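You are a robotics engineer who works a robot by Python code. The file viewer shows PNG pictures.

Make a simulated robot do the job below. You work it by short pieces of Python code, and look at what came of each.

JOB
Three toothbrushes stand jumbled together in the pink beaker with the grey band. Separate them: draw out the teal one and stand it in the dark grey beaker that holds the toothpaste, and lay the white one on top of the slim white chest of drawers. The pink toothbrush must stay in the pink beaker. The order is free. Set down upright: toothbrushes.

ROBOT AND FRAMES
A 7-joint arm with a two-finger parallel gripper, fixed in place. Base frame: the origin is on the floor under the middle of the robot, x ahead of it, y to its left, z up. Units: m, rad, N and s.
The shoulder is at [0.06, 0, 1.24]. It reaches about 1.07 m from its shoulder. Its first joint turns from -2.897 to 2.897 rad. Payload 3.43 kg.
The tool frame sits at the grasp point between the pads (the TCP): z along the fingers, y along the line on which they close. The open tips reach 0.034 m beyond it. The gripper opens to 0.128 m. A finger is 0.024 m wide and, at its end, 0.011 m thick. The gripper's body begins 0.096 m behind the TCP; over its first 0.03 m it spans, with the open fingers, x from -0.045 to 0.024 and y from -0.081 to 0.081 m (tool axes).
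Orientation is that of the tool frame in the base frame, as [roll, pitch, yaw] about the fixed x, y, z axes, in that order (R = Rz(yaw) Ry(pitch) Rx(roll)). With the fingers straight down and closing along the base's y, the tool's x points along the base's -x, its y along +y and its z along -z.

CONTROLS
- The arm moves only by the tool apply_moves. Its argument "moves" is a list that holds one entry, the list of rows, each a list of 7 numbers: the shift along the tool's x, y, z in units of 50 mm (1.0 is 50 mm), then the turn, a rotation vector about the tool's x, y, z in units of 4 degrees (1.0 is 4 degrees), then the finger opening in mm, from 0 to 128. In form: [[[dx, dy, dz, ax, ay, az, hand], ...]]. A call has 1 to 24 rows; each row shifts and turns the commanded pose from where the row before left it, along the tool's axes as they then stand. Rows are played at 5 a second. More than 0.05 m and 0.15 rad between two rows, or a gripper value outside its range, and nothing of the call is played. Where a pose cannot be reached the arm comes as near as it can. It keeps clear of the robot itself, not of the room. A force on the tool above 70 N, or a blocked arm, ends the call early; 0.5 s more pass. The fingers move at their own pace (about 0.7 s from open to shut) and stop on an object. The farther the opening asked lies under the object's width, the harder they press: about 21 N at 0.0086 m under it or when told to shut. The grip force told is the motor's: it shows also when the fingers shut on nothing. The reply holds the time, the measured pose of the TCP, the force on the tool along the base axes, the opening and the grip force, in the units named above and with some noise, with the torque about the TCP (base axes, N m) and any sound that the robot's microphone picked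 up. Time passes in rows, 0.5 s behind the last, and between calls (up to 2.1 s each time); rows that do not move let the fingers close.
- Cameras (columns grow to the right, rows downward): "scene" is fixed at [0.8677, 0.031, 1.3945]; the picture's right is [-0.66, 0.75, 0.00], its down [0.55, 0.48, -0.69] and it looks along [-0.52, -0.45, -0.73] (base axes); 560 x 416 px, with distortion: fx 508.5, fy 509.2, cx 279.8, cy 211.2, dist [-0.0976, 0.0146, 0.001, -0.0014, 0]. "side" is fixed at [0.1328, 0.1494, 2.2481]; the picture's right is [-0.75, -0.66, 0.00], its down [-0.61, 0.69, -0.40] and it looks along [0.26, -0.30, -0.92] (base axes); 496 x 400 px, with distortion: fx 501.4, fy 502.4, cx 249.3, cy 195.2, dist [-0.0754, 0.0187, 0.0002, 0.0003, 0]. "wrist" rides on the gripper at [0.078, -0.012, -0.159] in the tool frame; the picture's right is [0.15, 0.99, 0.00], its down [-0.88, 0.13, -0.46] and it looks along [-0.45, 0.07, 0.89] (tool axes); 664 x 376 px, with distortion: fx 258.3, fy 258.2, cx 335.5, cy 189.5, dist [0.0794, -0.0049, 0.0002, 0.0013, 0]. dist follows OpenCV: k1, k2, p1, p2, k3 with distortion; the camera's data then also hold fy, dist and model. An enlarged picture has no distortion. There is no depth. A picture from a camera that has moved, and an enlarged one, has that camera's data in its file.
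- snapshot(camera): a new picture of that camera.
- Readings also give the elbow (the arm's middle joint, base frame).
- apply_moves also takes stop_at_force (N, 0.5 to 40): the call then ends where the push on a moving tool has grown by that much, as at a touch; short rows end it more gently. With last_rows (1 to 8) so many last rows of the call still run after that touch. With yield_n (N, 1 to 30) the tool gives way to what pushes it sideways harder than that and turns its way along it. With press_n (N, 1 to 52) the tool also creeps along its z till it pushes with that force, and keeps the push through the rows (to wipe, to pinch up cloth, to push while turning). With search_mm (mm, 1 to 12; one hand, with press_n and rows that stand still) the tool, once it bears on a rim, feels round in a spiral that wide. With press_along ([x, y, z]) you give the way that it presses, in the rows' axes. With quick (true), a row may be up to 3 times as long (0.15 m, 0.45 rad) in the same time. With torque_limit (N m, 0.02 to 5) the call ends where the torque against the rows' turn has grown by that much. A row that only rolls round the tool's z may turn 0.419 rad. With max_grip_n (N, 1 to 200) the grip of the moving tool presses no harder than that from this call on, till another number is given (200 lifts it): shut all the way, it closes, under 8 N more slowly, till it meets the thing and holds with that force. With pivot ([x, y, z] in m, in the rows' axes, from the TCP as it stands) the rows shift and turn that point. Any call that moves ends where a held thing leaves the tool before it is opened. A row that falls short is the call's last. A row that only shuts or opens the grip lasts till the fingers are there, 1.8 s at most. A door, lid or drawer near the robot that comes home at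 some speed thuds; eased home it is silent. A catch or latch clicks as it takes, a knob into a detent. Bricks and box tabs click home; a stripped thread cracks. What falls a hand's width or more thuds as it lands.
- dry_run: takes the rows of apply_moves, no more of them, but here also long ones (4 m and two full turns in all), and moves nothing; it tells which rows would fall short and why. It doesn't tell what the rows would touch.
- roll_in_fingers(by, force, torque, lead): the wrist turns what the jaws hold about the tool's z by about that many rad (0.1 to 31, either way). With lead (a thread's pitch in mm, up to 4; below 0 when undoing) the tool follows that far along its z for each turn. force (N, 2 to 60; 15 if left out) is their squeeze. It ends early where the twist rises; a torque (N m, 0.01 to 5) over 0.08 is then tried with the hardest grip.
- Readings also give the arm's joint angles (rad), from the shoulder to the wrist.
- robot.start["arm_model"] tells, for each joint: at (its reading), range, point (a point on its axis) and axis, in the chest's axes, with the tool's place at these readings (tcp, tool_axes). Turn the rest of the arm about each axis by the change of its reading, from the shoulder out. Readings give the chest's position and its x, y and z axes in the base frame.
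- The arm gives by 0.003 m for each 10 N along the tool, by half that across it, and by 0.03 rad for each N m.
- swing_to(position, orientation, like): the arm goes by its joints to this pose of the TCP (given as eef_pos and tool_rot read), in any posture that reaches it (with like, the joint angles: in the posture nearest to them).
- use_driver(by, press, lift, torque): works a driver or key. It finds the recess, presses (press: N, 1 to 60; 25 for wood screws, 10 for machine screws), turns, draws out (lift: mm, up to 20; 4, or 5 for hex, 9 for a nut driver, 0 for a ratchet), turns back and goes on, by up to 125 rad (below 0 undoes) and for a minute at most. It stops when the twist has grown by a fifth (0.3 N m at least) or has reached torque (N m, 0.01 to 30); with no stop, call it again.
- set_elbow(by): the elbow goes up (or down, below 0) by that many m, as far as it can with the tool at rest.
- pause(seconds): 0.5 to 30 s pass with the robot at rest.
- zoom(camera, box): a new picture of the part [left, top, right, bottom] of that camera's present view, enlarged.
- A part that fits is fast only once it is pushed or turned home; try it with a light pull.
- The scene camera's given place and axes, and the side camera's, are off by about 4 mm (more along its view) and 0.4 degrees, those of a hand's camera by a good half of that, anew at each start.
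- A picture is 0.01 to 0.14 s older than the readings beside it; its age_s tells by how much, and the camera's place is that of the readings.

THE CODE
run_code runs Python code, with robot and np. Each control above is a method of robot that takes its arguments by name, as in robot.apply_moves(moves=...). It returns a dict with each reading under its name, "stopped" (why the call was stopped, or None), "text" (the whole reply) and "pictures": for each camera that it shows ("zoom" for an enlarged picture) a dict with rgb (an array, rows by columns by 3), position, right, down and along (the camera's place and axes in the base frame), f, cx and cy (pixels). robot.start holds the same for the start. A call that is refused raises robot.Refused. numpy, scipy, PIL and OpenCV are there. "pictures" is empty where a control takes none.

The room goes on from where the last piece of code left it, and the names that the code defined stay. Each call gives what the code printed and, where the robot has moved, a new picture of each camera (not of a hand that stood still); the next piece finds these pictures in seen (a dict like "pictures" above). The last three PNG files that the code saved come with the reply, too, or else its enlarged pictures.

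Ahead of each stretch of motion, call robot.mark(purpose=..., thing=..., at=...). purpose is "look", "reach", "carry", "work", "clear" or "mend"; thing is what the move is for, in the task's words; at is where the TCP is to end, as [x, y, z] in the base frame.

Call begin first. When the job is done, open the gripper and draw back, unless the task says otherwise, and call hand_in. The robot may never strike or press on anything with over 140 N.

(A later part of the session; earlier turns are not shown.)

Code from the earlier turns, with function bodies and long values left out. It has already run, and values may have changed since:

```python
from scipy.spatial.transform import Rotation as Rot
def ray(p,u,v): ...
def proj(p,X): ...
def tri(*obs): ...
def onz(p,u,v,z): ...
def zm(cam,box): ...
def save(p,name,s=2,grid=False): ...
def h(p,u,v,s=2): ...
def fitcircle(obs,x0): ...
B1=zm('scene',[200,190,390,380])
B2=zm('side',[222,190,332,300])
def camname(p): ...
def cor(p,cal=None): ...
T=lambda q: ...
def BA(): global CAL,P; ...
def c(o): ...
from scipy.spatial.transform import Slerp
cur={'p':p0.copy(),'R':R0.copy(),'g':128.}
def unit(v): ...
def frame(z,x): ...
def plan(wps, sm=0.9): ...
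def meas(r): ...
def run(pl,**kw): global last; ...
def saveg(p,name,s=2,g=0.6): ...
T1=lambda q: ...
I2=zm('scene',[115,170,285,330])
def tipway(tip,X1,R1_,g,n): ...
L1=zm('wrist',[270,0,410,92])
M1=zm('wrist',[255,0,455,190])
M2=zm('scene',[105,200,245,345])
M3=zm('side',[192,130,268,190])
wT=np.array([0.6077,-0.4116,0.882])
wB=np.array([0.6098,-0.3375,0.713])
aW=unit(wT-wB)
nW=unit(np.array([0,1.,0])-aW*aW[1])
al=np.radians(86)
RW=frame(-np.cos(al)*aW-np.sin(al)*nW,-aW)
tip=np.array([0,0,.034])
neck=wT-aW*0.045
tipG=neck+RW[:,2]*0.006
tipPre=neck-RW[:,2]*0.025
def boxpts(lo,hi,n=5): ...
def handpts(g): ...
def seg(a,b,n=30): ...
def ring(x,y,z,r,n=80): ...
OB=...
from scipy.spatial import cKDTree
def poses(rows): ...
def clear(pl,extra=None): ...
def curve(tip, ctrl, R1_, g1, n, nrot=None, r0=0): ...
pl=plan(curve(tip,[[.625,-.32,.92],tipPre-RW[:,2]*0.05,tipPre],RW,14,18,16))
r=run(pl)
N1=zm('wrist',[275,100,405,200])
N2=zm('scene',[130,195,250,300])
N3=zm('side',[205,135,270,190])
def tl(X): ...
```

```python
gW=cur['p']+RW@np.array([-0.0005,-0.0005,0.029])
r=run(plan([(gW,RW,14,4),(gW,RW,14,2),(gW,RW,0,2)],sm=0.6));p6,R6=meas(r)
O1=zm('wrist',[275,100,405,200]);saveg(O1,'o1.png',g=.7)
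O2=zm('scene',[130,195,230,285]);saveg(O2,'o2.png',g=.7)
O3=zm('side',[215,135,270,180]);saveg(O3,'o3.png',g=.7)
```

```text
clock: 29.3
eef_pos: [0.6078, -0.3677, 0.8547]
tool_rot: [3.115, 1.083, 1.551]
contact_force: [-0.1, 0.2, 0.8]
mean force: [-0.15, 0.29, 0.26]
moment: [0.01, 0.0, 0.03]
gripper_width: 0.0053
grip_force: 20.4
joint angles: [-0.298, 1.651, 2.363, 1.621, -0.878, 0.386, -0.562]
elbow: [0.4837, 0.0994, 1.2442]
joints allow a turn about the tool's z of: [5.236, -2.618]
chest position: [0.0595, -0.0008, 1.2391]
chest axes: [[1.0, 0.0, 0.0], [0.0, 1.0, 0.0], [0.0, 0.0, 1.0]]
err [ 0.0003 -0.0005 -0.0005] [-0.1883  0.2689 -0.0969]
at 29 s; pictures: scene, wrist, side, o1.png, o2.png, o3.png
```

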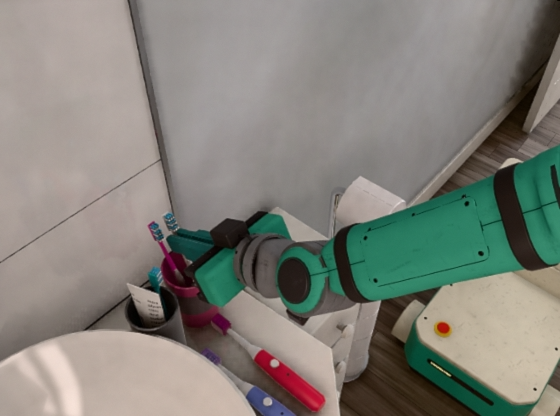

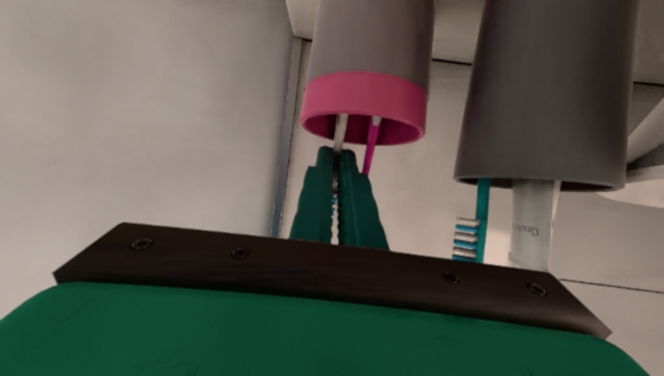

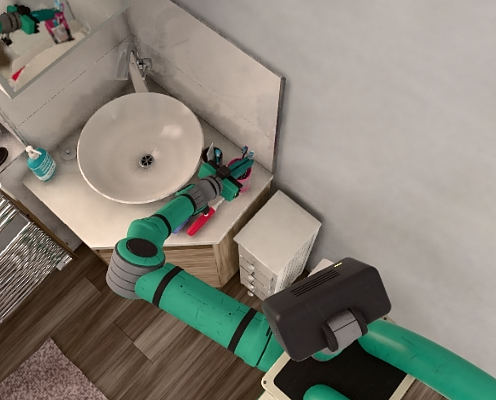

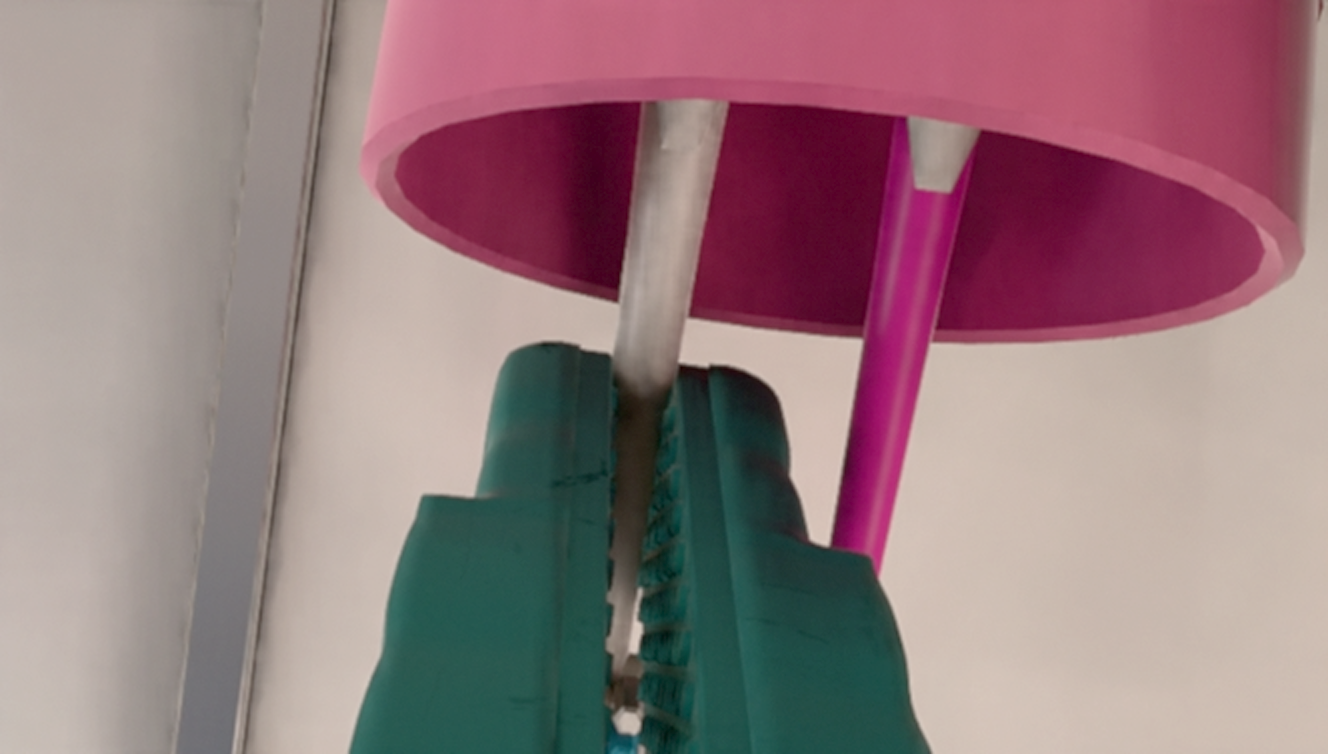

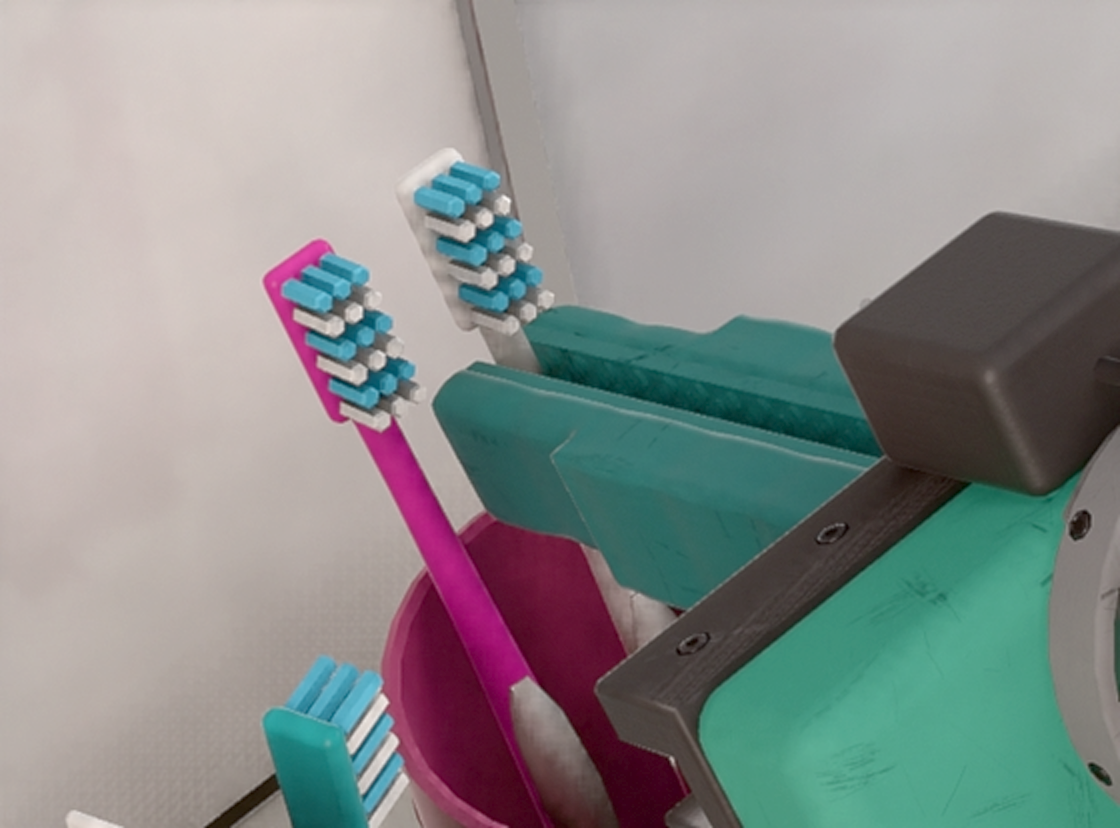

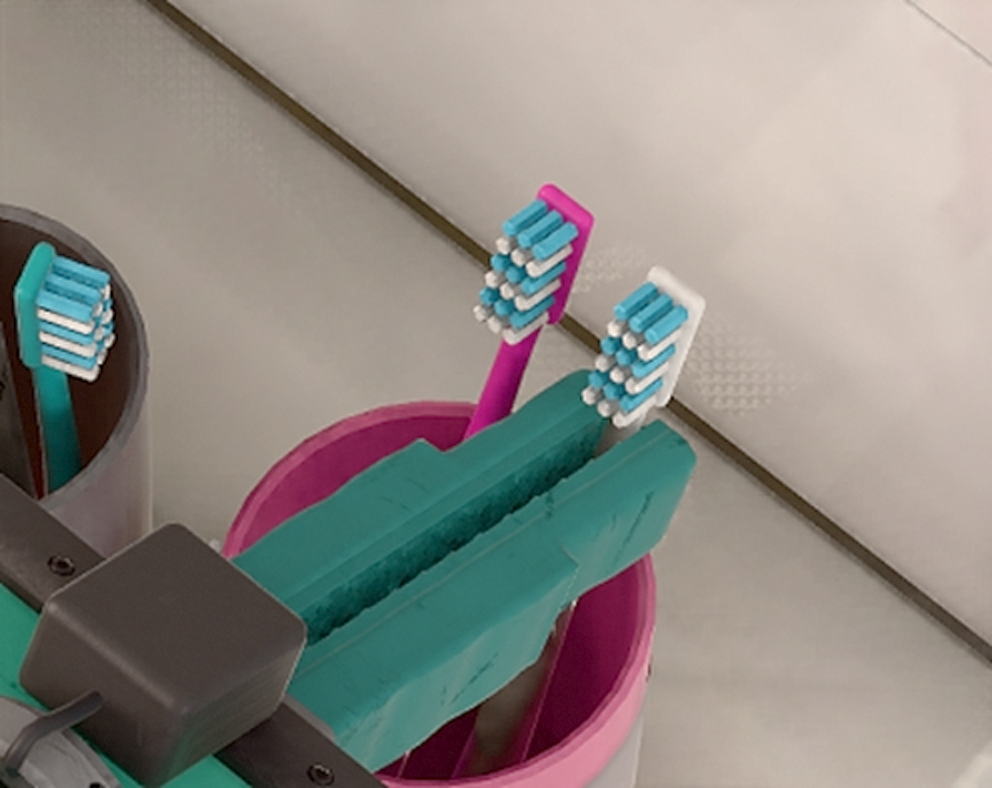

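```python
topL=tl(wT);tailL=tl(np.array([0.6095,-0.338,0.713]));print(topL,tailL)
az=np.radians(118);dx=np.array([np.cos(az),np.sin(az),0]);lean=np.radians(2.5)
RL=frame(np.array([0,0,-np.cos(lean)])+dx*np.sin(lean),dx)
tipL=np.array([0.428,-0.322,0])-dx*0.0475
X0=cur['p']+RW@tip
w=[(cur['p']+np.array([0,-0.010,0.035]),RW,0,3),(cur['p']+np.array([0,-0.012,0.125]),RW,0,4)]
sv=dict(cur);cur.update(p=w[-1][0])
w+=curve(tip,[X0+[-0.02,-0.012,0.21],tipL+[0,0,0.98],tipL+[0,0,0.70]],RL,0,15,14,1)
cur.update(sv)
pl=plan(w)
del OB['white']
clear(pl,extra=seg(topL,tailL,40))
for p,R,g in poses(pl[0]): print(p+R@tip,p+R@tailL,p+R@topL)
print(robot.dry_run(moves=[pl[0]])['text'])
```

```text
[-0.0444  0.0005  0.0269] [0.1395 0.0002 0.0402]
{'teal': (0.0495, 'fing', 2), 'paste': (0.035, 'body', 0), 'grey': (0.0479, 'body', 0), 'pinkb': (0.0117, 'fing', 0), 'pink': (0.0116, 'fing', 2), 'basin': (0.0494, 'body', 0), 'wall': (0.0156, 'wrist', 23), 'counter': (-0.0241, 'held', 0)} rows 24 max step 0.046984152039157644 0.09420535447340465
[ 0.6077 -0.3981  0.8423] [ 0.6095 -0.3388  0.7159] [ 0.6077 -0.4124  0.8849]
[ 0.6077 -0.4007  0.8512] [ 0.6095 -0.3414  0.7248] [ 0.6077 -0.415   0.8938]
[ 0.6077 -0.4039  0.8629] [ 0.6095 -0.3446  0.7365] [ 0.6077 -0.4182  0.9055]
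[ 0.6077 -0.4066  0.8771] [ 0.6095 -0.3473  0.7507] [ 0.6077 -0.4209  0.9197]
[ 0.6077 -0.4078  0.897 ] [ 0.6095 -0.3485  0.7707] [ 0.6077 -0.4221  0.9397]
[ 0.6077 -0.4083  0.9194] [ 0.6095 -0.349   0.793 ] [ 0.6077 -0.4226  0.962 ]
[ 0.6076 -0.4088  0.9418] [ 0.6094 -0.3495  0.8154] [ 0.6076 -0.4231  0.9844]
[ 0.6063 -0.409   0.9624] [ 0.608  -0.3496  0.8361] [ 0.6063 -0.4234  1.005 ]
[ 0.6015 -0.4085  0.978 ] [ 0.602  -0.3465  0.853 ] [ 0.6018 -0.4237  1.0204]
[ 0.5935 -0.4069  0.9888] [ 0.5902 -0.337   0.868 ] [ 0.5949 -0.4248  1.03  ]
[ 0.5832 -0.4044  0.9951] [ 0.5749 -0.3248  0.8807] [ 0.5862 -0.4256  1.0347]
[ 0.5712 -0.4012  0.9971] [ 0.5576 -0.3126  0.8901] [ 0.5758 -0.4256  1.0346]
[ 0.5578 -0.3975  0.9945] [ 0.5388 -0.3006  0.8958] [ 0.5641 -0.4247  1.0297]
[ 0.5436 -0.3933  0.9873] [ 0.5191 -0.2892  0.8976] [ 0.5516 -0.4232  1.0199]
[ 0.529  -0.3889  0.9754] [ 0.4989 -0.2785  0.8954] [ 0.5387 -0.4212  1.0052]
[ 0.5144 -0.3844  0.9587] [ 0.4788 -0.2687  0.8891] [ 0.5259 -0.4187  0.9854]
[ 0.5003 -0.38    0.937 ] [ 0.4593 -0.2602  0.8783] [ 0.5135 -0.416   0.9605]
[ 0.4871 -0.3758  0.9104] [ 0.4408 -0.253   0.8629] [ 0.5021 -0.4132  0.9304]
[ 0.4753 -0.3721  0.8786] [ 0.4239 -0.2473  0.8428] [ 0.492  -0.4104  0.895 ]
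[ 0.4654 -0.3689  0.8416] [ 0.4091 -0.2434  0.8176] [ 0.4838 -0.4079  0.8544]
[ 0.4578 -0.3664  0.7993] [ 0.3969 -0.2414  0.7871] [ 0.4777 -0.4057  0.8084]
[ 0.4529 -0.3648  0.7525] [ 0.3886 -0.2409  0.7494] [ 0.474  -0.4041  0.7587]
[ 0.4508 -0.3641  0.7133] [ 0.3855 -0.2407  0.713 ] [ 0.4722 -0.4033  0.7185]
[ 0.4503 -0.3639  0.7   ] [ 0.3849 -0.2406  0.6999] [ 0.4717 -0.4031  0.7052]
would fall short: row 14, 15, 16, 17, 18, 19, 20, 21, 22, 23, 24 (row 14: the arm would meet the robot's body; short by 0.008 m and 0.052 rad; another posture of the arm reaches the last pose)
at 29 s; pictures: scene, wrist, side
```

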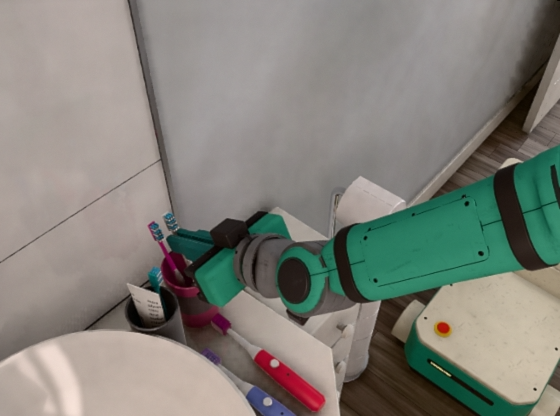

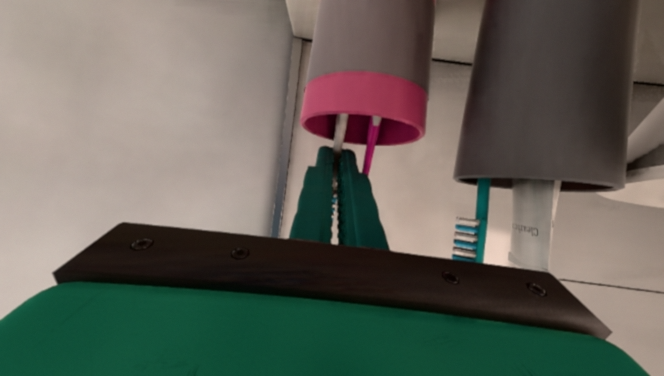

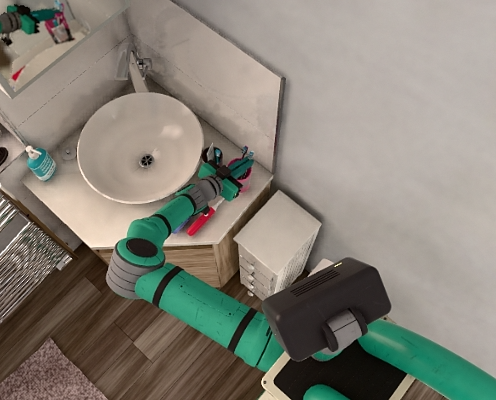

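```python
AM=robot.start['arm_model'];CH=np.array([0.0594,-0.0008,1.2391])
def fk(q):
    R=np.eye(3);t=np.zeros(3);pts=[]
    for i in range(7):
        pt=np.array(AM['point'][i]);pts.append(R@pt+t+CH)
        Ri=Rot.from_rotvec(unit(AM['axis'][i])*(q[i]-AM['at'][i])).as_matrix()
        t=R@(pt-Ri@pt)+t;R=R@Ri
    return R@np.array(AM['tcp'])+t+CH,R@np.array(AM['tool_axes']).T,pts
def ik(q,p,R):
    q=np.array(q,float)
    for it in range(30):
        pp,RR,_=fk(q);e=np.r_[p-pp,Rot.from_matrix(R@RR.T).as_rotvec()]
        if np.linalg.norm(e)<1e-4:break
        J=np.zeros((6,7))
        for i in range(7):
            d=q.copy();d[i]+=1e-5;p2_,R2_,_=fk(d);J[:,i]=np.r_[p2_-pp,Rot.from_matrix(R2_@RR.T).as_rotvec()]/1e-5
        dq=J.T@np.linalg.solve(J@J.T+1e-4*np.eye(6),e);q+=dq*min(1,0.1/np.abs(dq).max())
    return q
q=np.array(last['joint angles']);print(fk(q)[0],cur['p'])
for p,R,g in poses(pl[0]):
    q=ik(q,p,R);print(np.round(q,2),np.round(fk(q)[2][3],3))
def mk(azd,ctrl,n=15,nrot=14,r0=1,leand=2.5,cen=(0.428,-0.322)):
    az=np.radians(azd);dx=np.array([np.cos(az),np.sin(az),0]);lean=np.radians(leand)
    RL=frame(np.array([0,0,-np.cos(lean)])+dx*np.sin(lean),dx);tipL=np.array([*cen,0])-dx*0.0475
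    w=[(cur['p']+np.array([0,-0.010,0.035]),RW,0,3),(cur['p']+np.array([0,-0.012,0.125]),RW,0,4)]
    sv=dict(cur);cur.update(p=w[-1][0])
    w+=curve(tip,[X0+ctrl[0],tipL+ctrl[1],tipL+[0,0,0.70]],RL,0,n,nrot,r0);cur.update(sv)
    return plan(w),RL,tipL
for azd in (118,60):
  for nrot,r0 in ((14,1),(10,0),(15,5)):
    pl_,_,_=mk(azd,[[-0.04,-0.012,0.17],[0,0,.93]],15,nrot,r0)
    print(azd,nrot,r0,robot.dry_run(moves=[pl_[0]])['text'])
```

```text
[ 0.6075 -0.369   0.8549] [ 0.6075 -0.3672  0.8552]
[-0.3   1.66  2.37  1.62 -0.88  0.4  -0.57] [0.484 0.1   1.248]
[-0.3   1.67  2.36  1.63 -0.88  0.39 -0.57] [0.484 0.1   1.255]
[-0.3   1.69  2.35  1.65 -0.89  0.39 -0.58] [0.484 0.099 1.264]
[-0.3   1.72  2.34  1.67 -0.89  0.38 -0.6 ] [0.483 0.098 1.276]
[-0.3   1.76  2.33  1.69 -0.9   0.38 -0.62] [0.481 0.099 1.293]
[-0.3   1.81  2.32  1.72 -0.91  0.38 -0.64] [0.478 0.1   1.313]
[-0.31  1.85  2.32  1.74 -0.92  0.39 -0.67] [0.474 0.1   1.333]
[-0.31  1.9   2.31  1.76 -0.93  0.39 -0.69] [0.469 0.1   1.352]
[-0.31  1.94  2.3   1.8  -0.94  0.37 -0.72] [0.463 0.098 1.372]
[-0.29  2.02  2.32  1.84 -0.97  0.33 -0.78] [0.454 0.086 1.404]
[-0.25  2.11  2.35  1.89 -0.99  0.28 -0.86] [0.442 0.066 1.439]
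[-0.18  2.2   2.41  1.93 -1.01  0.25 -0.95] [0.427 0.04  1.472]
[-0.1   2.28  2.48  1.96 -1.01  0.24 -1.05] [0.41  0.01  1.499]
[ 0.01  2.35  2.58  1.99 -1.01  0.23 -1.16] [ 0.393 -0.024  1.52 ]
[ 0.13  2.4   2.7   2.01 -0.99  0.22 -1.28] [ 0.376 -0.061  1.534]
[ 0.28  2.42  2.83  2.02 -0.97  0.22 -1.41] [ 0.361 -0.099  1.54 ]
[ 0.43  2.41  2.97  2.03 -0.93  0.23 -1.53] [ 0.347 -0.139  1.537]
[ 0.58  2.38  3.1   2.01 -0.9   0.24 -1.66] [ 0.334 -0.181  1.527]
[ 0.71  2.32  3.22  1.99 -0.88  0.26 -1.78] [ 0.323 -0.224  1.506]
[ 0.83  2.24  3.32  1.94 -0.86  0.3  -1.9 ] [ 0.311 -0.267  1.476]
[ 0.93  2.13  3.41  1.87 -0.84  0.35 -2.01] [ 0.3   -0.308  1.435]
[ 0.99  2.01  3.46  1.79 -0.84  0.39 -2.1 ] [ 0.294 -0.338  1.387]
[ 0.99  1.92  3.45  1.72 -0.85  0.38 -2.12] [ 0.3   -0.348  1.351]
[ 0.99  1.89  3.44  1.71 -0.86  0.37 -2.12] [ 0.303 -0.349  1.34 ]
118 14 1 would fall short: row 14, 15, 16, 17, 18, 19, 20, 21, 22 (row 14: the arm would meet the robot's body; short by 0.016 m and 0.087 rad; another posture of the arm reaches the last pose)
118 10 0 would fall short: row 12, 13, 14, 15, 16, 17, 18 (row 12: the arm would meet the robot's body; short by 0.006 m and 0.052 rad; another posture of the arm reaches the last pose)
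118 15 5 every row is in reach
60 14 1 every row is in reach
60 10 0 every row is in reach
60 15 5 every row is in reach
at 29 s; pictures: scene, wrist, side
```

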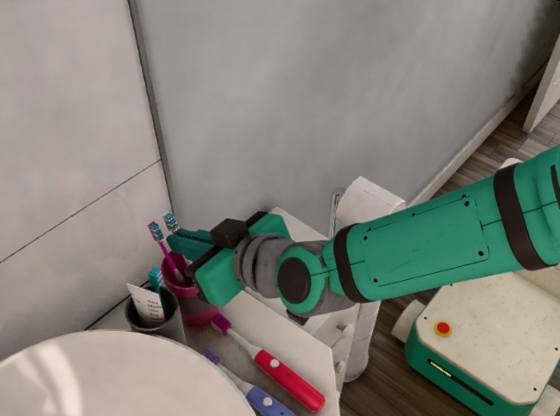

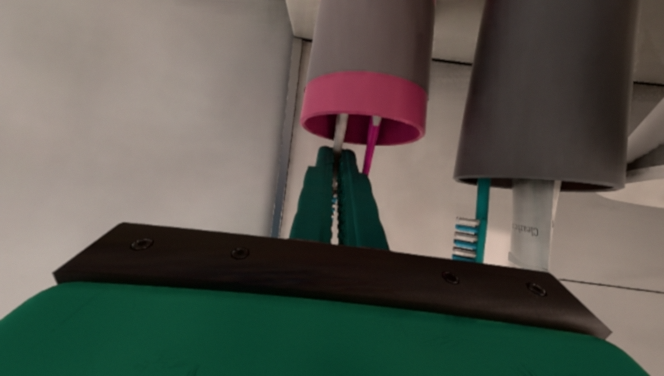

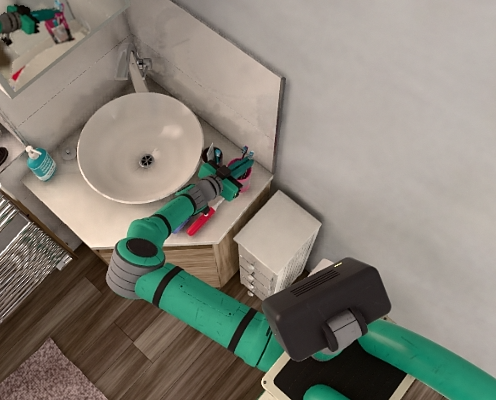

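```python
q6=np.array(last['joint angles'])
def ikpos(q,X,tip):
    q=np.array(q,float)
    for it in range(30):
        pp,RR,_=fk(q);x=pp+RR@tip;e=X-x
        if np.linalg.norm(e)<1e-5:break
        J=np.zeros((3,7))
        for i in range(4):
            d=q.copy();d[i]+=1e-5;a,b,_=fk(d);J[:,i]=(a+b@tip-x)/1e-5
        q+=np.linalg.pinv(J)@e
    return q
def mk2(azd,ctrl,n=15,leand=2.5,cen=(0.428,-0.320),verbose=True):
    az=np.radians(azd);dx=np.array([np.cos(az),np.sin(az),0]);lean=np.radians(leand)
    RL=frame(np.array([0,0,-np.cos(lean)])+dx*np.sin(lean),dx);tipL=np.array([*cen,0])-dx*0.0475
    w=[(cur['p']+np.array([0,-0.010,0.035]),RW,0,3),(cur['p']+np.array([0,-0.012,0.125]),RW,0,4)]
    qa=ik(ik(q6,w[0][0],RW),w[1][0],RW)
    qb=ik([-0.1,1.5,2.1,1.85,-1.35,-0.9,-0.55-(az-np.pi/2)],tipL+[0,0,.70]-RL@tip,RL)
    sv=dict(cur);cur.update(p=w[-1][0])
    cv=curve(tip,[X0+ctrl[0],tipL+ctrl[1],tipL+[0,0,0.70]],RL,0,n);cur.update(sv)
    for k,(p,R,g,_) in enumerate(cv):
        X=p+R@tip;t=(k+1)/n;q=ikpos(qa+(qb-qa)*t,X,tip);Rk=fk(q)[1] if k<n-1 else RL
        Rk=Rot.from_matrix(Rk).as_matrix();w.append((X-Rk@tip,Rk,0,1))
    return plan(w),RL,tipL
for azd in (120,60):
    pl_,RL,tipL=mk2(azd,[[-0.03,-0.010,0.19],[0,0,.86]])
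    clear(pl_,extra=seg(topL,tailL,40));q=q6
    for p,R,g in poses(pl_[0]):
        q=ik(q,p,R);print(np.round(q,2),np.round(fk(q)[2][3],2),np.round(p+R@tip,3),np.round(p+R@tailL,3))
    print(robot.dry_run(moves=[pl_[0]])['text'])
```

```text
{'teal': (0.0495, 'fing', 2), 'paste': (0.035, 'body', 0), 'grey': (0.0479, 'body', 0), 'pinkb': (0.0117, 'fing', 0), 'pink': (0.0116, 'fing', 2), 'basin': (0.0494, 'body', 0), 'wall': (0.018, 'wrist', 23), 'counter': (-0.0241, 'held', 0)} rows 24 max step 0.03120744113993138 0.10585944166832034
[-0.3   1.66  2.37  1.62 -0.88  0.4  -0.57] [0.48 0.1  1.25] [ 0.608 -0.398  0.842] [ 0.61  -0.339  0.716]
[-0.3   1.67  2.36  1.63 -0.88  0.39 -0.57] [0.48 0.1  1.25] [ 0.608 -0.401  0.851] [ 0.61  -0.341  0.725]
[-0.3   1.69  2.35  1.65 -0.89  0.39 -0.58] [0.48 0.1  1.26] [ 0.608 -0.404  0.863] [ 0.61  -0.345  0.736]
[-0.3   1.72  2.34  1.67 -0.89  0.38 -0.6 ] [0.48 0.1  1.28] [ 0.608 -0.407  0.877] [ 0.61  -0.347  0.751]
[-0.3   1.76  2.33  1.69 -0.9   0.38 -0.62] [0.48 0.1  1.29] [ 0.608 -0.408  0.897] [ 0.61  -0.348  0.771]
[-0.3   1.81  2.32  1.72 -0.91  0.38 -0.64] [0.48 0.1  1.31] [ 0.608 -0.408  0.919] [ 0.609 -0.349  0.793]
[-0.31  1.85  2.32  1.74 -0.92  0.38 -0.67] [0.47 0.1  1.33] [ 0.608 -0.409  0.942] [ 0.609 -0.349  0.815]
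[-0.31  1.9   2.3   1.77 -0.94  0.37 -0.69] [0.47 0.1  1.35] [ 0.606 -0.409  0.961] [ 0.607 -0.348  0.835]
[-0.33  1.93  2.27  1.83 -0.97  0.3  -0.69] [0.46 0.1  1.37] [ 0.6   -0.408  0.973] [ 0.599 -0.343  0.849]
[-0.34  1.96  2.24  1.88 -1.01  0.21 -0.69] [0.46 0.11 1.38] [ 0.591 -0.406  0.977] [ 0.586 -0.336  0.856]
[-0.35  1.98  2.21  1.94 -1.04  0.11 -0.69] [0.45 0.11 1.39] [ 0.58  -0.403  0.976] [ 0.572 -0.327  0.859]
[-0.35  1.99  2.19  1.98 -1.07  0.02 -0.7 ] [0.45 0.11 1.39] [ 0.567 -0.4    0.97 ] [ 0.555 -0.317  0.858]
[-0.34  1.99  2.17  2.02 -1.09 -0.08 -0.72] [0.45 0.1  1.4 ] [ 0.554 -0.396  0.959] [ 0.538 -0.306  0.853]
[-0.32  2.    2.17  2.05 -1.11 -0.16 -0.75] [0.45 0.1  1.4 ] [ 0.54  -0.391  0.944] [ 0.519 -0.295  0.845]
[-0.29  2.    2.18  2.07 -1.14 -0.23 -0.78] [0.46 0.08 1.4 ] [ 0.526 -0.387  0.926] [ 0.5   -0.284  0.835]
[-0.24  2.    2.21  2.08 -1.17 -0.29 -0.8 ] [0.46 0.06 1.4 ] [ 0.512 -0.382  0.905] [ 0.482 -0.274  0.822]
[-0.18  1.99  2.25  2.07 -1.22 -0.35 -0.82] [0.47 0.04 1.39] [ 0.498 -0.378  0.88 ] [ 0.463 -0.264  0.807]
[-0.11  1.98  2.29  2.06 -1.28 -0.4  -0.82] [0.47 0.02 1.39] [ 0.486 -0.373  0.853] [ 0.446 -0.255  0.791]
[-0.04  1.96  2.33  2.02 -1.35 -0.45 -0.82] [ 0.47 -0.01  1.38] [ 0.475 -0.369  0.825] [ 0.43  -0.248  0.774]
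[ 0.03  1.92  2.37  1.97 -1.44 -0.5  -0.8 ] [ 0.48 -0.04  1.36] [ 0.466 -0.366  0.795] [ 0.415 -0.242  0.756]
[ 0.09  1.87  2.4   1.91 -1.53 -0.57 -0.78] [ 0.48 -0.07  1.34] [ 0.459 -0.364  0.764] [ 0.402 -0.239  0.737]
[ 0.16  1.81  2.42  1.82 -1.61 -0.64 -0.75] [ 0.48 -0.09  1.31] [ 0.454 -0.362  0.732] [ 0.392 -0.238  0.719]
[ 0.2   1.75  2.44  1.74 -1.68 -0.71 -0.73] [ 0.48 -0.11  1.29] [ 0.452 -0.361  0.708] [ 0.384 -0.239  0.705]
[ 0.22  1.73  2.44  1.71 -1.7  -0.73 -0.73] [ 0.48 -0.12  1.28] [ 0.452 -0.361  0.7  ] [ 0.382 -0.24   0.7  ]
every row is in reach
{'teal': (0.0495, 'fing', 2), 'paste': (0.035, 'body', 0), 'grey': (0.0479, 'body', 0), 'pinkb': (0.0117, 'fing', 0), 'pink': (0.0116, 'fing', 2), 'basin': (0.0494, 'body', 0), 'wall': (0.018, 'wrist', 23), 'counter': (-0.0241, 'held', 0)} rows 24 max step 0.031918377496503364 0.09649111900387954
[-0.3   1.66  2.37  1.62 -0.88  0.4  -0.57] [0.48 0.1  1.25] [ 0.608 -0.398  0.842] [ 0.61  -0.339  0.716]
[-0.3   1.67  2.36  1.63 -0.88  0.39 -0.57] [0.48 0.1  1.25] [ 0.608 -0.401  0.851] [ 0.61  -0.341  0.725]
[-0.3   1.69  2.35  1.65 -0.89  0.39 -0.58] [0.48 0.1  1.26] [ 0.608 -0.404  0.863] [ 0.61  -0.345  0.736]
[-0.3   1.72  2.34  1.67 -0.89  0.38 -0.6 ] [0.48 0.1  1.28] [ 0.608 -0.407  0.877] [ 0.61  -0.347  0.751]
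[-0.3   1.76  2.33  1.69 -0.9   0.38 -0.62] [0.48 0.1  1.29] [ 0.608 -0.408  0.897] [ 0.61  -0.348  0.771]
[-0.3   1.81  2.32  1.72 -0.91  0.38 -0.64] [0.48 0.1  1.31] [ 0.608 -0.408  0.919] [ 0.609 -0.349  0.793]
[-0.31  1.85  2.32  1.74 -0.92  0.38 -0.67] [0.47 0.1  1.33] [ 0.608 -0.409  0.942] [ 0.609 -0.349  0.815]
[-0.31  1.9   2.3   1.77 -0.93  0.37 -0.68] [0.47 0.1  1.35] [ 0.606 -0.409  0.961] [ 0.609 -0.348  0.835]
[-0.33  1.93  2.27  1.83 -0.94  0.3  -0.65] [0.46 0.1  1.37] [ 0.599 -0.408  0.973] [ 0.607 -0.343  0.849]
[-0.35  1.96  2.23  1.89 -0.96  0.2  -0.61] [0.46 0.11 1.38] [ 0.588 -0.406  0.977] [ 0.602 -0.334  0.858]
[-0.35  1.98  2.2   1.94 -0.96  0.1  -0.58] [0.45 0.11 1.39] [ 0.574 -0.403  0.976] [ 0.594 -0.325  0.862]
[-0.35  2.    2.19  2.   -0.95  0.01 -0.57] [0.45 0.11 1.4 ] [ 0.559 -0.4    0.97 ] [ 0.583 -0.314  0.862]
[-0.33  2.02  2.19  2.04 -0.95 -0.06 -0.56] [0.45 0.1  1.41] [ 0.541 -0.396  0.959] [ 0.571 -0.303  0.859]
[-0.29  2.04  2.21  2.08 -0.94 -0.13 -0.55] [0.45 0.08 1.41] [ 0.523 -0.391  0.944] [ 0.557 -0.292  0.852]
[-0.24  2.06  2.24  2.11 -0.95 -0.18 -0.55] [0.45 0.06 1.42] [ 0.504 -0.387  0.926] [ 0.543 -0.282  0.843]
[-0.17  2.08  2.29  2.13 -0.96 -0.22 -0.54] [0.45 0.04 1.43] [ 0.486 -0.382  0.905] [ 0.53  -0.272  0.83 ]
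[-0.09  2.09  2.36  2.14 -0.99 -0.25 -0.52] [0.45 0.   1.43] [ 0.468 -0.378  0.88 ] [ 0.516 -0.264  0.816]
[ 0.02  2.09  2.44  2.13 -1.04 -0.27 -0.5 ] [ 0.45 -0.03  1.43] [ 0.451 -0.373  0.853] [ 0.504 -0.256  0.799]
[ 0.13  2.08  2.53  2.11 -1.11 -0.28 -0.45] [ 0.45 -0.08  1.42] [ 0.436 -0.369  0.825] [ 0.494 -0.25   0.781]
[ 0.26  2.07  2.63  2.07 -1.21 -0.27 -0.39] [ 0.44 -0.12  1.42] [ 0.423 -0.366  0.795] [ 0.485 -0.246  0.761]
[ 0.4   2.04  2.74  2.01 -1.39 -0.25 -0.26] [ 0.43 -0.17  1.4 ] [ 0.414 -0.364  0.764] [ 0.479 -0.243  0.741]
[ 0.49  1.98  2.78  1.94 -1.62 -0.29 -0.06] [ 0.42 -0.21  1.38] [ 0.408 -0.362  0.732] [ 0.476 -0.241  0.721]
[ 0.5   1.92  2.77  1.86 -1.73 -0.38  0.06] [ 0.42 -0.22  1.35] [ 0.405 -0.361  0.708] [ 0.474 -0.24   0.705]
[ 0.51  1.89  2.76  1.84 -1.76 -0.41  0.09] [ 0.42 -0.22  1.34] [ 0.404 -0.361  0.7  ] [ 0.474 -0.24   0.7  ]
every row is in reach
at 29 s; pictures: scene, wrist, side
```

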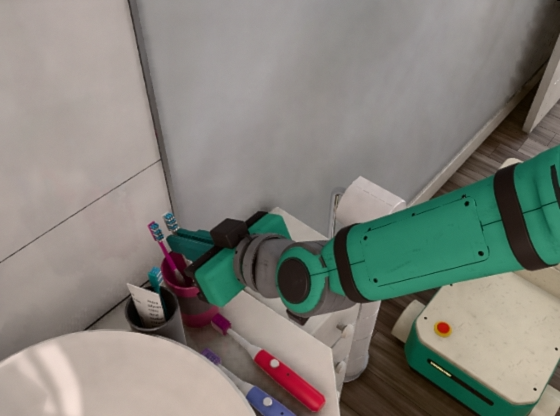

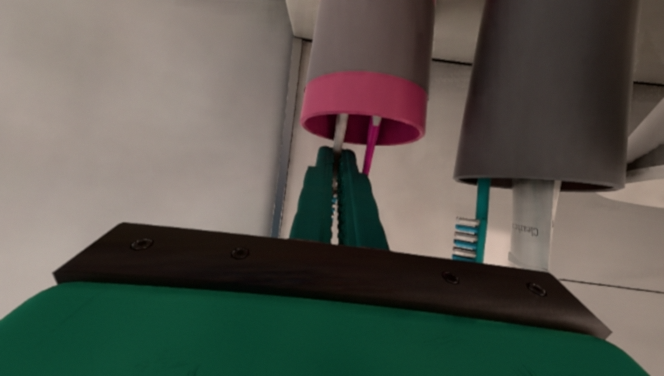

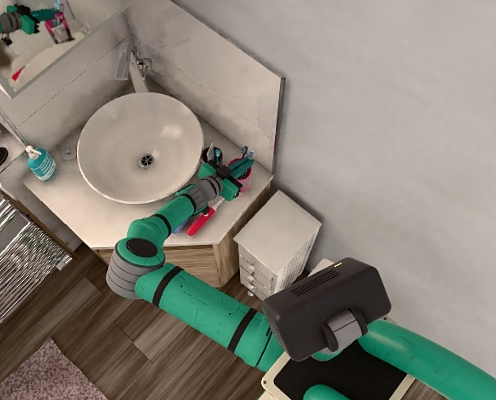

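```python
pl,RL,tipL=mk2(126,[[-0.03,-0.010,0.19],[0,0,.86]],cen=(0.428,-0.318))
clear(pl,extra=seg(topL,tailL,40))
d=robot.dry_run(moves=[pl[0]])['text'];print(d)
if 'every row' in d:
    robot.mark(purpose='carry',thing='white toothbrush',at=[float(v) for v in tipL+[0,0,.658]-RL@tip])
    r=run(pl);p7,R7=meas(r)
    Q1=zm('wrist',[180,0,500,200]);saveg(Q1,'q1.png',g=1.2)
    Q2=zm('scene',[225,205,365,315]);saveg(Q2,'q2.png',g=1.2)
    Q3=zm('side',[232,190,325,275]);saveg(Q3,'q3.png',g=1.2)
```

```text
{'teal': (0.0495, 'fing', 2), 'paste': (0.035, 'body', 0), 'grey': (0.0479, 'body', 0), 'pinkb': (0.0117, 'fing', 0), 'pink': (0.0116, 'fing', 2), 'basin': (0.0494, 'body', 0), 'wall': (0.022, 'wrist', 23), 'counter': (-0.0241, 'held', 0)} rows 24 max step 0.031174285060535475 0.10889605695934182
every row is in reach
clock: 34.6
eef_pos: [0.4581, -0.3579, 0.7321]
tool_rot: [3.137, -0.045, 2.203]
contact_force: [0.3, -0.3, -0.5]
moment: [-0.01, -0.03, -0.02]
gripper_width: 0.0053
grip_force: 20.8
joint angles: [0.072, 1.587, 2.231, 1.703, -1.525, -0.948, -0.836]
elbow: [0.4899, -0.0643, 1.2234]
joints allow a turn about the tool's z of: [3.84, -2.094]
chest position: [0.0594, -0.0009, 1.2391]
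chest axes: [[1.0, 0.0, 0.0], [0.0, 1.0, 0.0001], [0.0, -0.0001, 1.0]]
err [ 0.0013 -0.0003 -0.0019] [-0.2533  0.0788 -0.2222]
at 35 s; pictures: scene, wrist, side, q1.png, q2.png, q3.png
```

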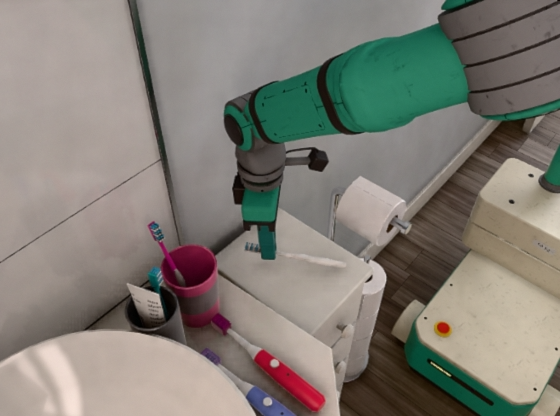

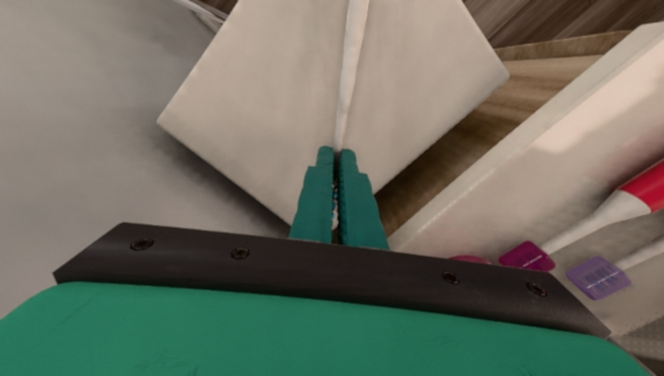

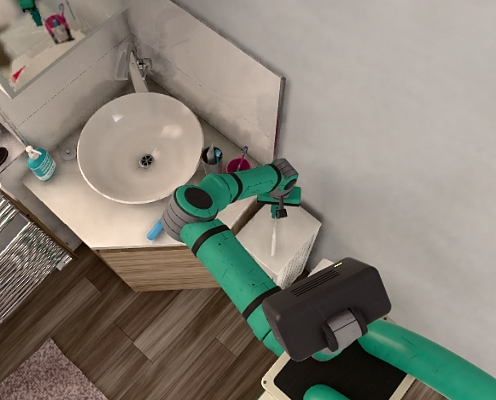

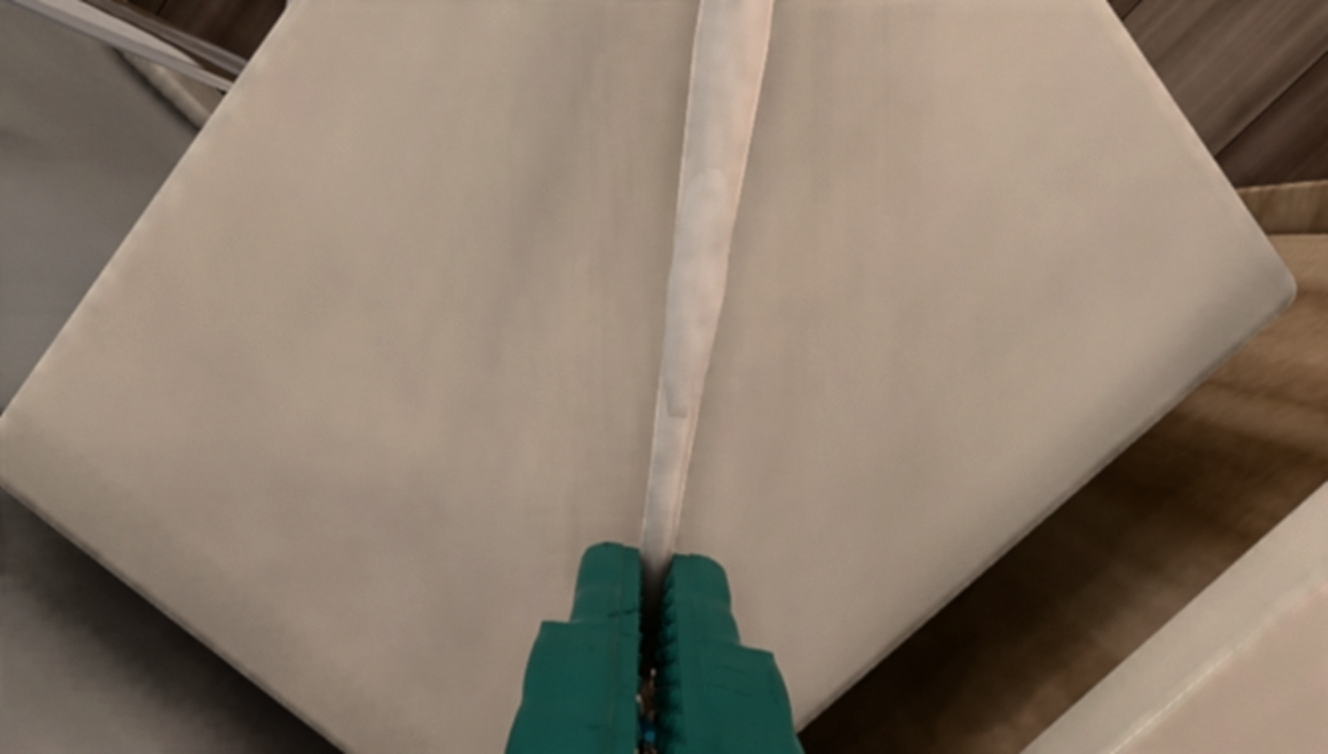

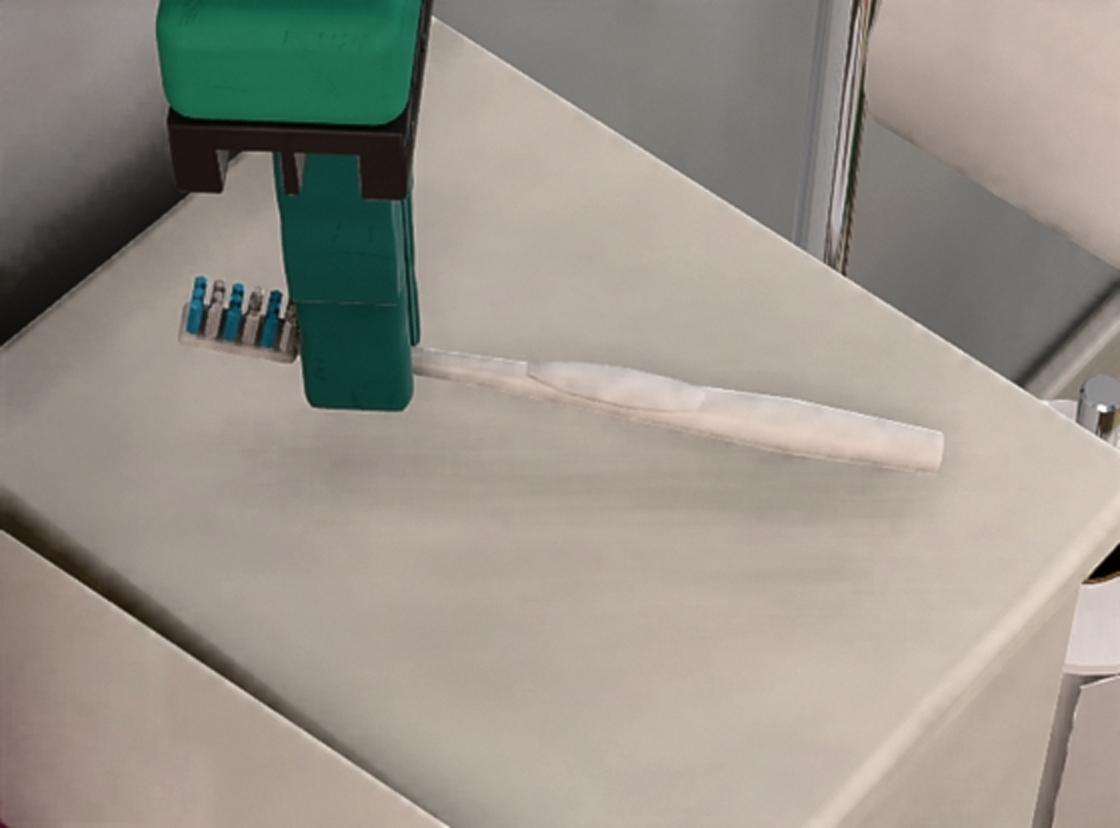

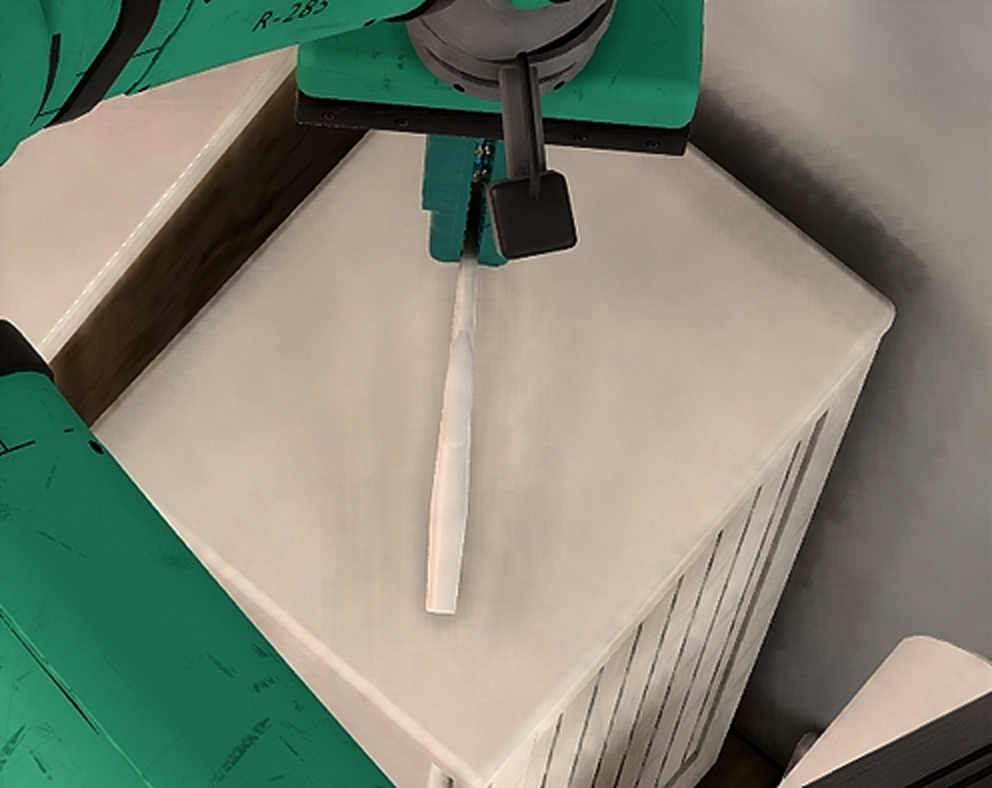

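```python
for n,o in [('tail',[h(Q2,941,451),h(Q3,441,611)]),('grip top',[h(Q2,527,368),h(Q3,464,332),h(Q1,678,414)]),('grip low',[h(Q2,704,396),h(Q1,706,172)]),('finger',[h(Q2,410,407),h(Q3,431,260)])]:
    X,e=tri(*[c(q) for q in o]);print(n,X,e,tl(X))
for n,q in [('top',(182,320)),('tail',(941,451)),('neck',(415,361))]:
    o,d=ray(*c(h(Q2,*q)));o=tl(o);d=cur['R'].T@d;print(n,o+d*(0-o[1])/d[1])
W7=seen['wrist']
print('bn',tri(c((W7,157,122)),c(h(B1,482,73)),c(h(Q3,893,308))))
print('ff',tri(c(h(Q1,1296,290)),c(h(B2,185,345)),c(h(M1,1090,142))))
# near edge of the top: scene vs wrist
for z in (.65,.655,.66): print(z,onz(*c(h(Q2,600,122)),z),onz(*c(h(Q2,1000,372)),z),onz(*c(h(Q1,100,272)),z),onz(*c(h(Q1,250,58)),z))
```

```text
tail [ 0.3779 -0.2477  0.6827] [0.0004, 0.0004] [0.1329 0.0008 0.0571]
grip top [ 0.4352 -0.3258  0.7024] [0.0005, 0.0007, 0.0008] [0.037  0.0013 0.0332]
grip low [ 0.4107 -0.2932  0.6961] [0.0001, 0.0001] [0.0775 0.0006 0.0413]
finger [ 0.4613 -0.3396  0.7011] [0.0, 0.0] [0.0105 0.0142 0.0334]
top [-0.0438  0.      0.023 ]
tail [0.1333 0.     0.0584]
neck [0.0102 0.     0.0341]
bn (array([ 0.3323, -0.4498,  0.6571]), [0.0003, 0.0004, 0.0006])
ff (array([ 0.5206, -0.2146,  0.6549]), [0.0005, 0.0015, 0.0013])
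0.65 [ 0.3264 -0.3929  0.65  ] [ 0.3255 -0.2637  0.65  ] [ 0.3289 -0.3976  0.65  ] [ 0.3291 -0.3409  0.65  ]
0.655 [ 0.33   -0.3901  0.655 ] [ 0.3292 -0.2618  0.655 ] [ 0.3306 -0.3958  0.655 ] [ 0.3307 -0.3402  0.655 ]
0.66 [ 0.3337 -0.3872  0.66  ] [ 0.3328 -0.2598  0.66  ] [ 0.3322 -0.394   0.66  ] [ 0.3324 -0.3396  0.66  ]
at 35 s; pictures: none, as the robot has not moved
```

```python
az=np.radians(136);dx=np.array([np.cos(az),np.sin(az),0]);lean=np.radians(9.0)
RL2=frame(np.array([0,0,-np.cos(lean)])+dx*np.sin(lean),dx);tipF=np.array([0.427,-0.310,0.662])-dx*0.0455
pl=plan(tipway(tip,tipF+[0,0,0.008],RL2,0,7)+[(tipF-RL2@tip,RL2,0,3)],sm=0.6)
clear(pl);print(pl[1][0]+RL2@np.array([.133,0,.058]))
d=robot.dry_run(moves=[pl[0]])['text'];print(d)
if 'every row' in d:
    robot.mark(purpose='carry',thing='white toothbrush',at=[float(v) for v in pl[1][0]])
    r=run(pl,stop_at_force=3.0)
    Q1=zm('wrist',[180,0,500,200]);saveg(Q1,'q1.png',g=1.2)
    Q2=zm('scene',[225,215,365,325]);saveg(Q2,'q2.png',g=1.2)
    Q3=zm('side',[232,190,325,275]);saveg(Q3,'q3.png',g=1.2)
```

```text
{'teal': (0.122, 'wrist', 11), 'paste': (0.1566, 'wrist', 11), 'grey': (0.1245, 'body', 9), 'pinkb': (0.0432, 'body', 11), 'pink': (0.0883, 'wrist', 11), 'basin': (0.1744, 'body', 9), 'wall': (0.0118, 'wrist', 8), 'counter': (0.0466, 'body', 11)} rows 12 max step 0.004808033180338622 0.029726348488877164
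[ 0.3625 -0.2477  0.6591]
every row is in reach
clock: 37.1
eef_pos: [0.4634, -0.3452, 0.6976]
tool_rot: [3.141, -0.164, 2.371]
contact_force: [0.8, -0.6, 1.8]
moment: [0.17, 0.2, -0.01]
gripper_width: 0.0054
grip_force: 21.0
joint angles: [0.089, 1.499, 2.234, 1.548, -1.651, -1.014, -0.829]
elbow: [0.4855, -0.0692, 1.1843]
joints allow a turn about the tool's z of: [3.84, -2.269]
chest position: [0.0594, -0.0009, 1.2391]
chest axes: [[1.0, 0.0, 0.0001], [0.0, 1.0, 0.0], [-0.0001, 0.0, 1.0]]
err [-0.0002  0.0001  0.002 ] [-0.0582  0.3965  0.1499]
at 37 s; pictures: scene, wrist, side, q1.png, q2.png, q3.png
```

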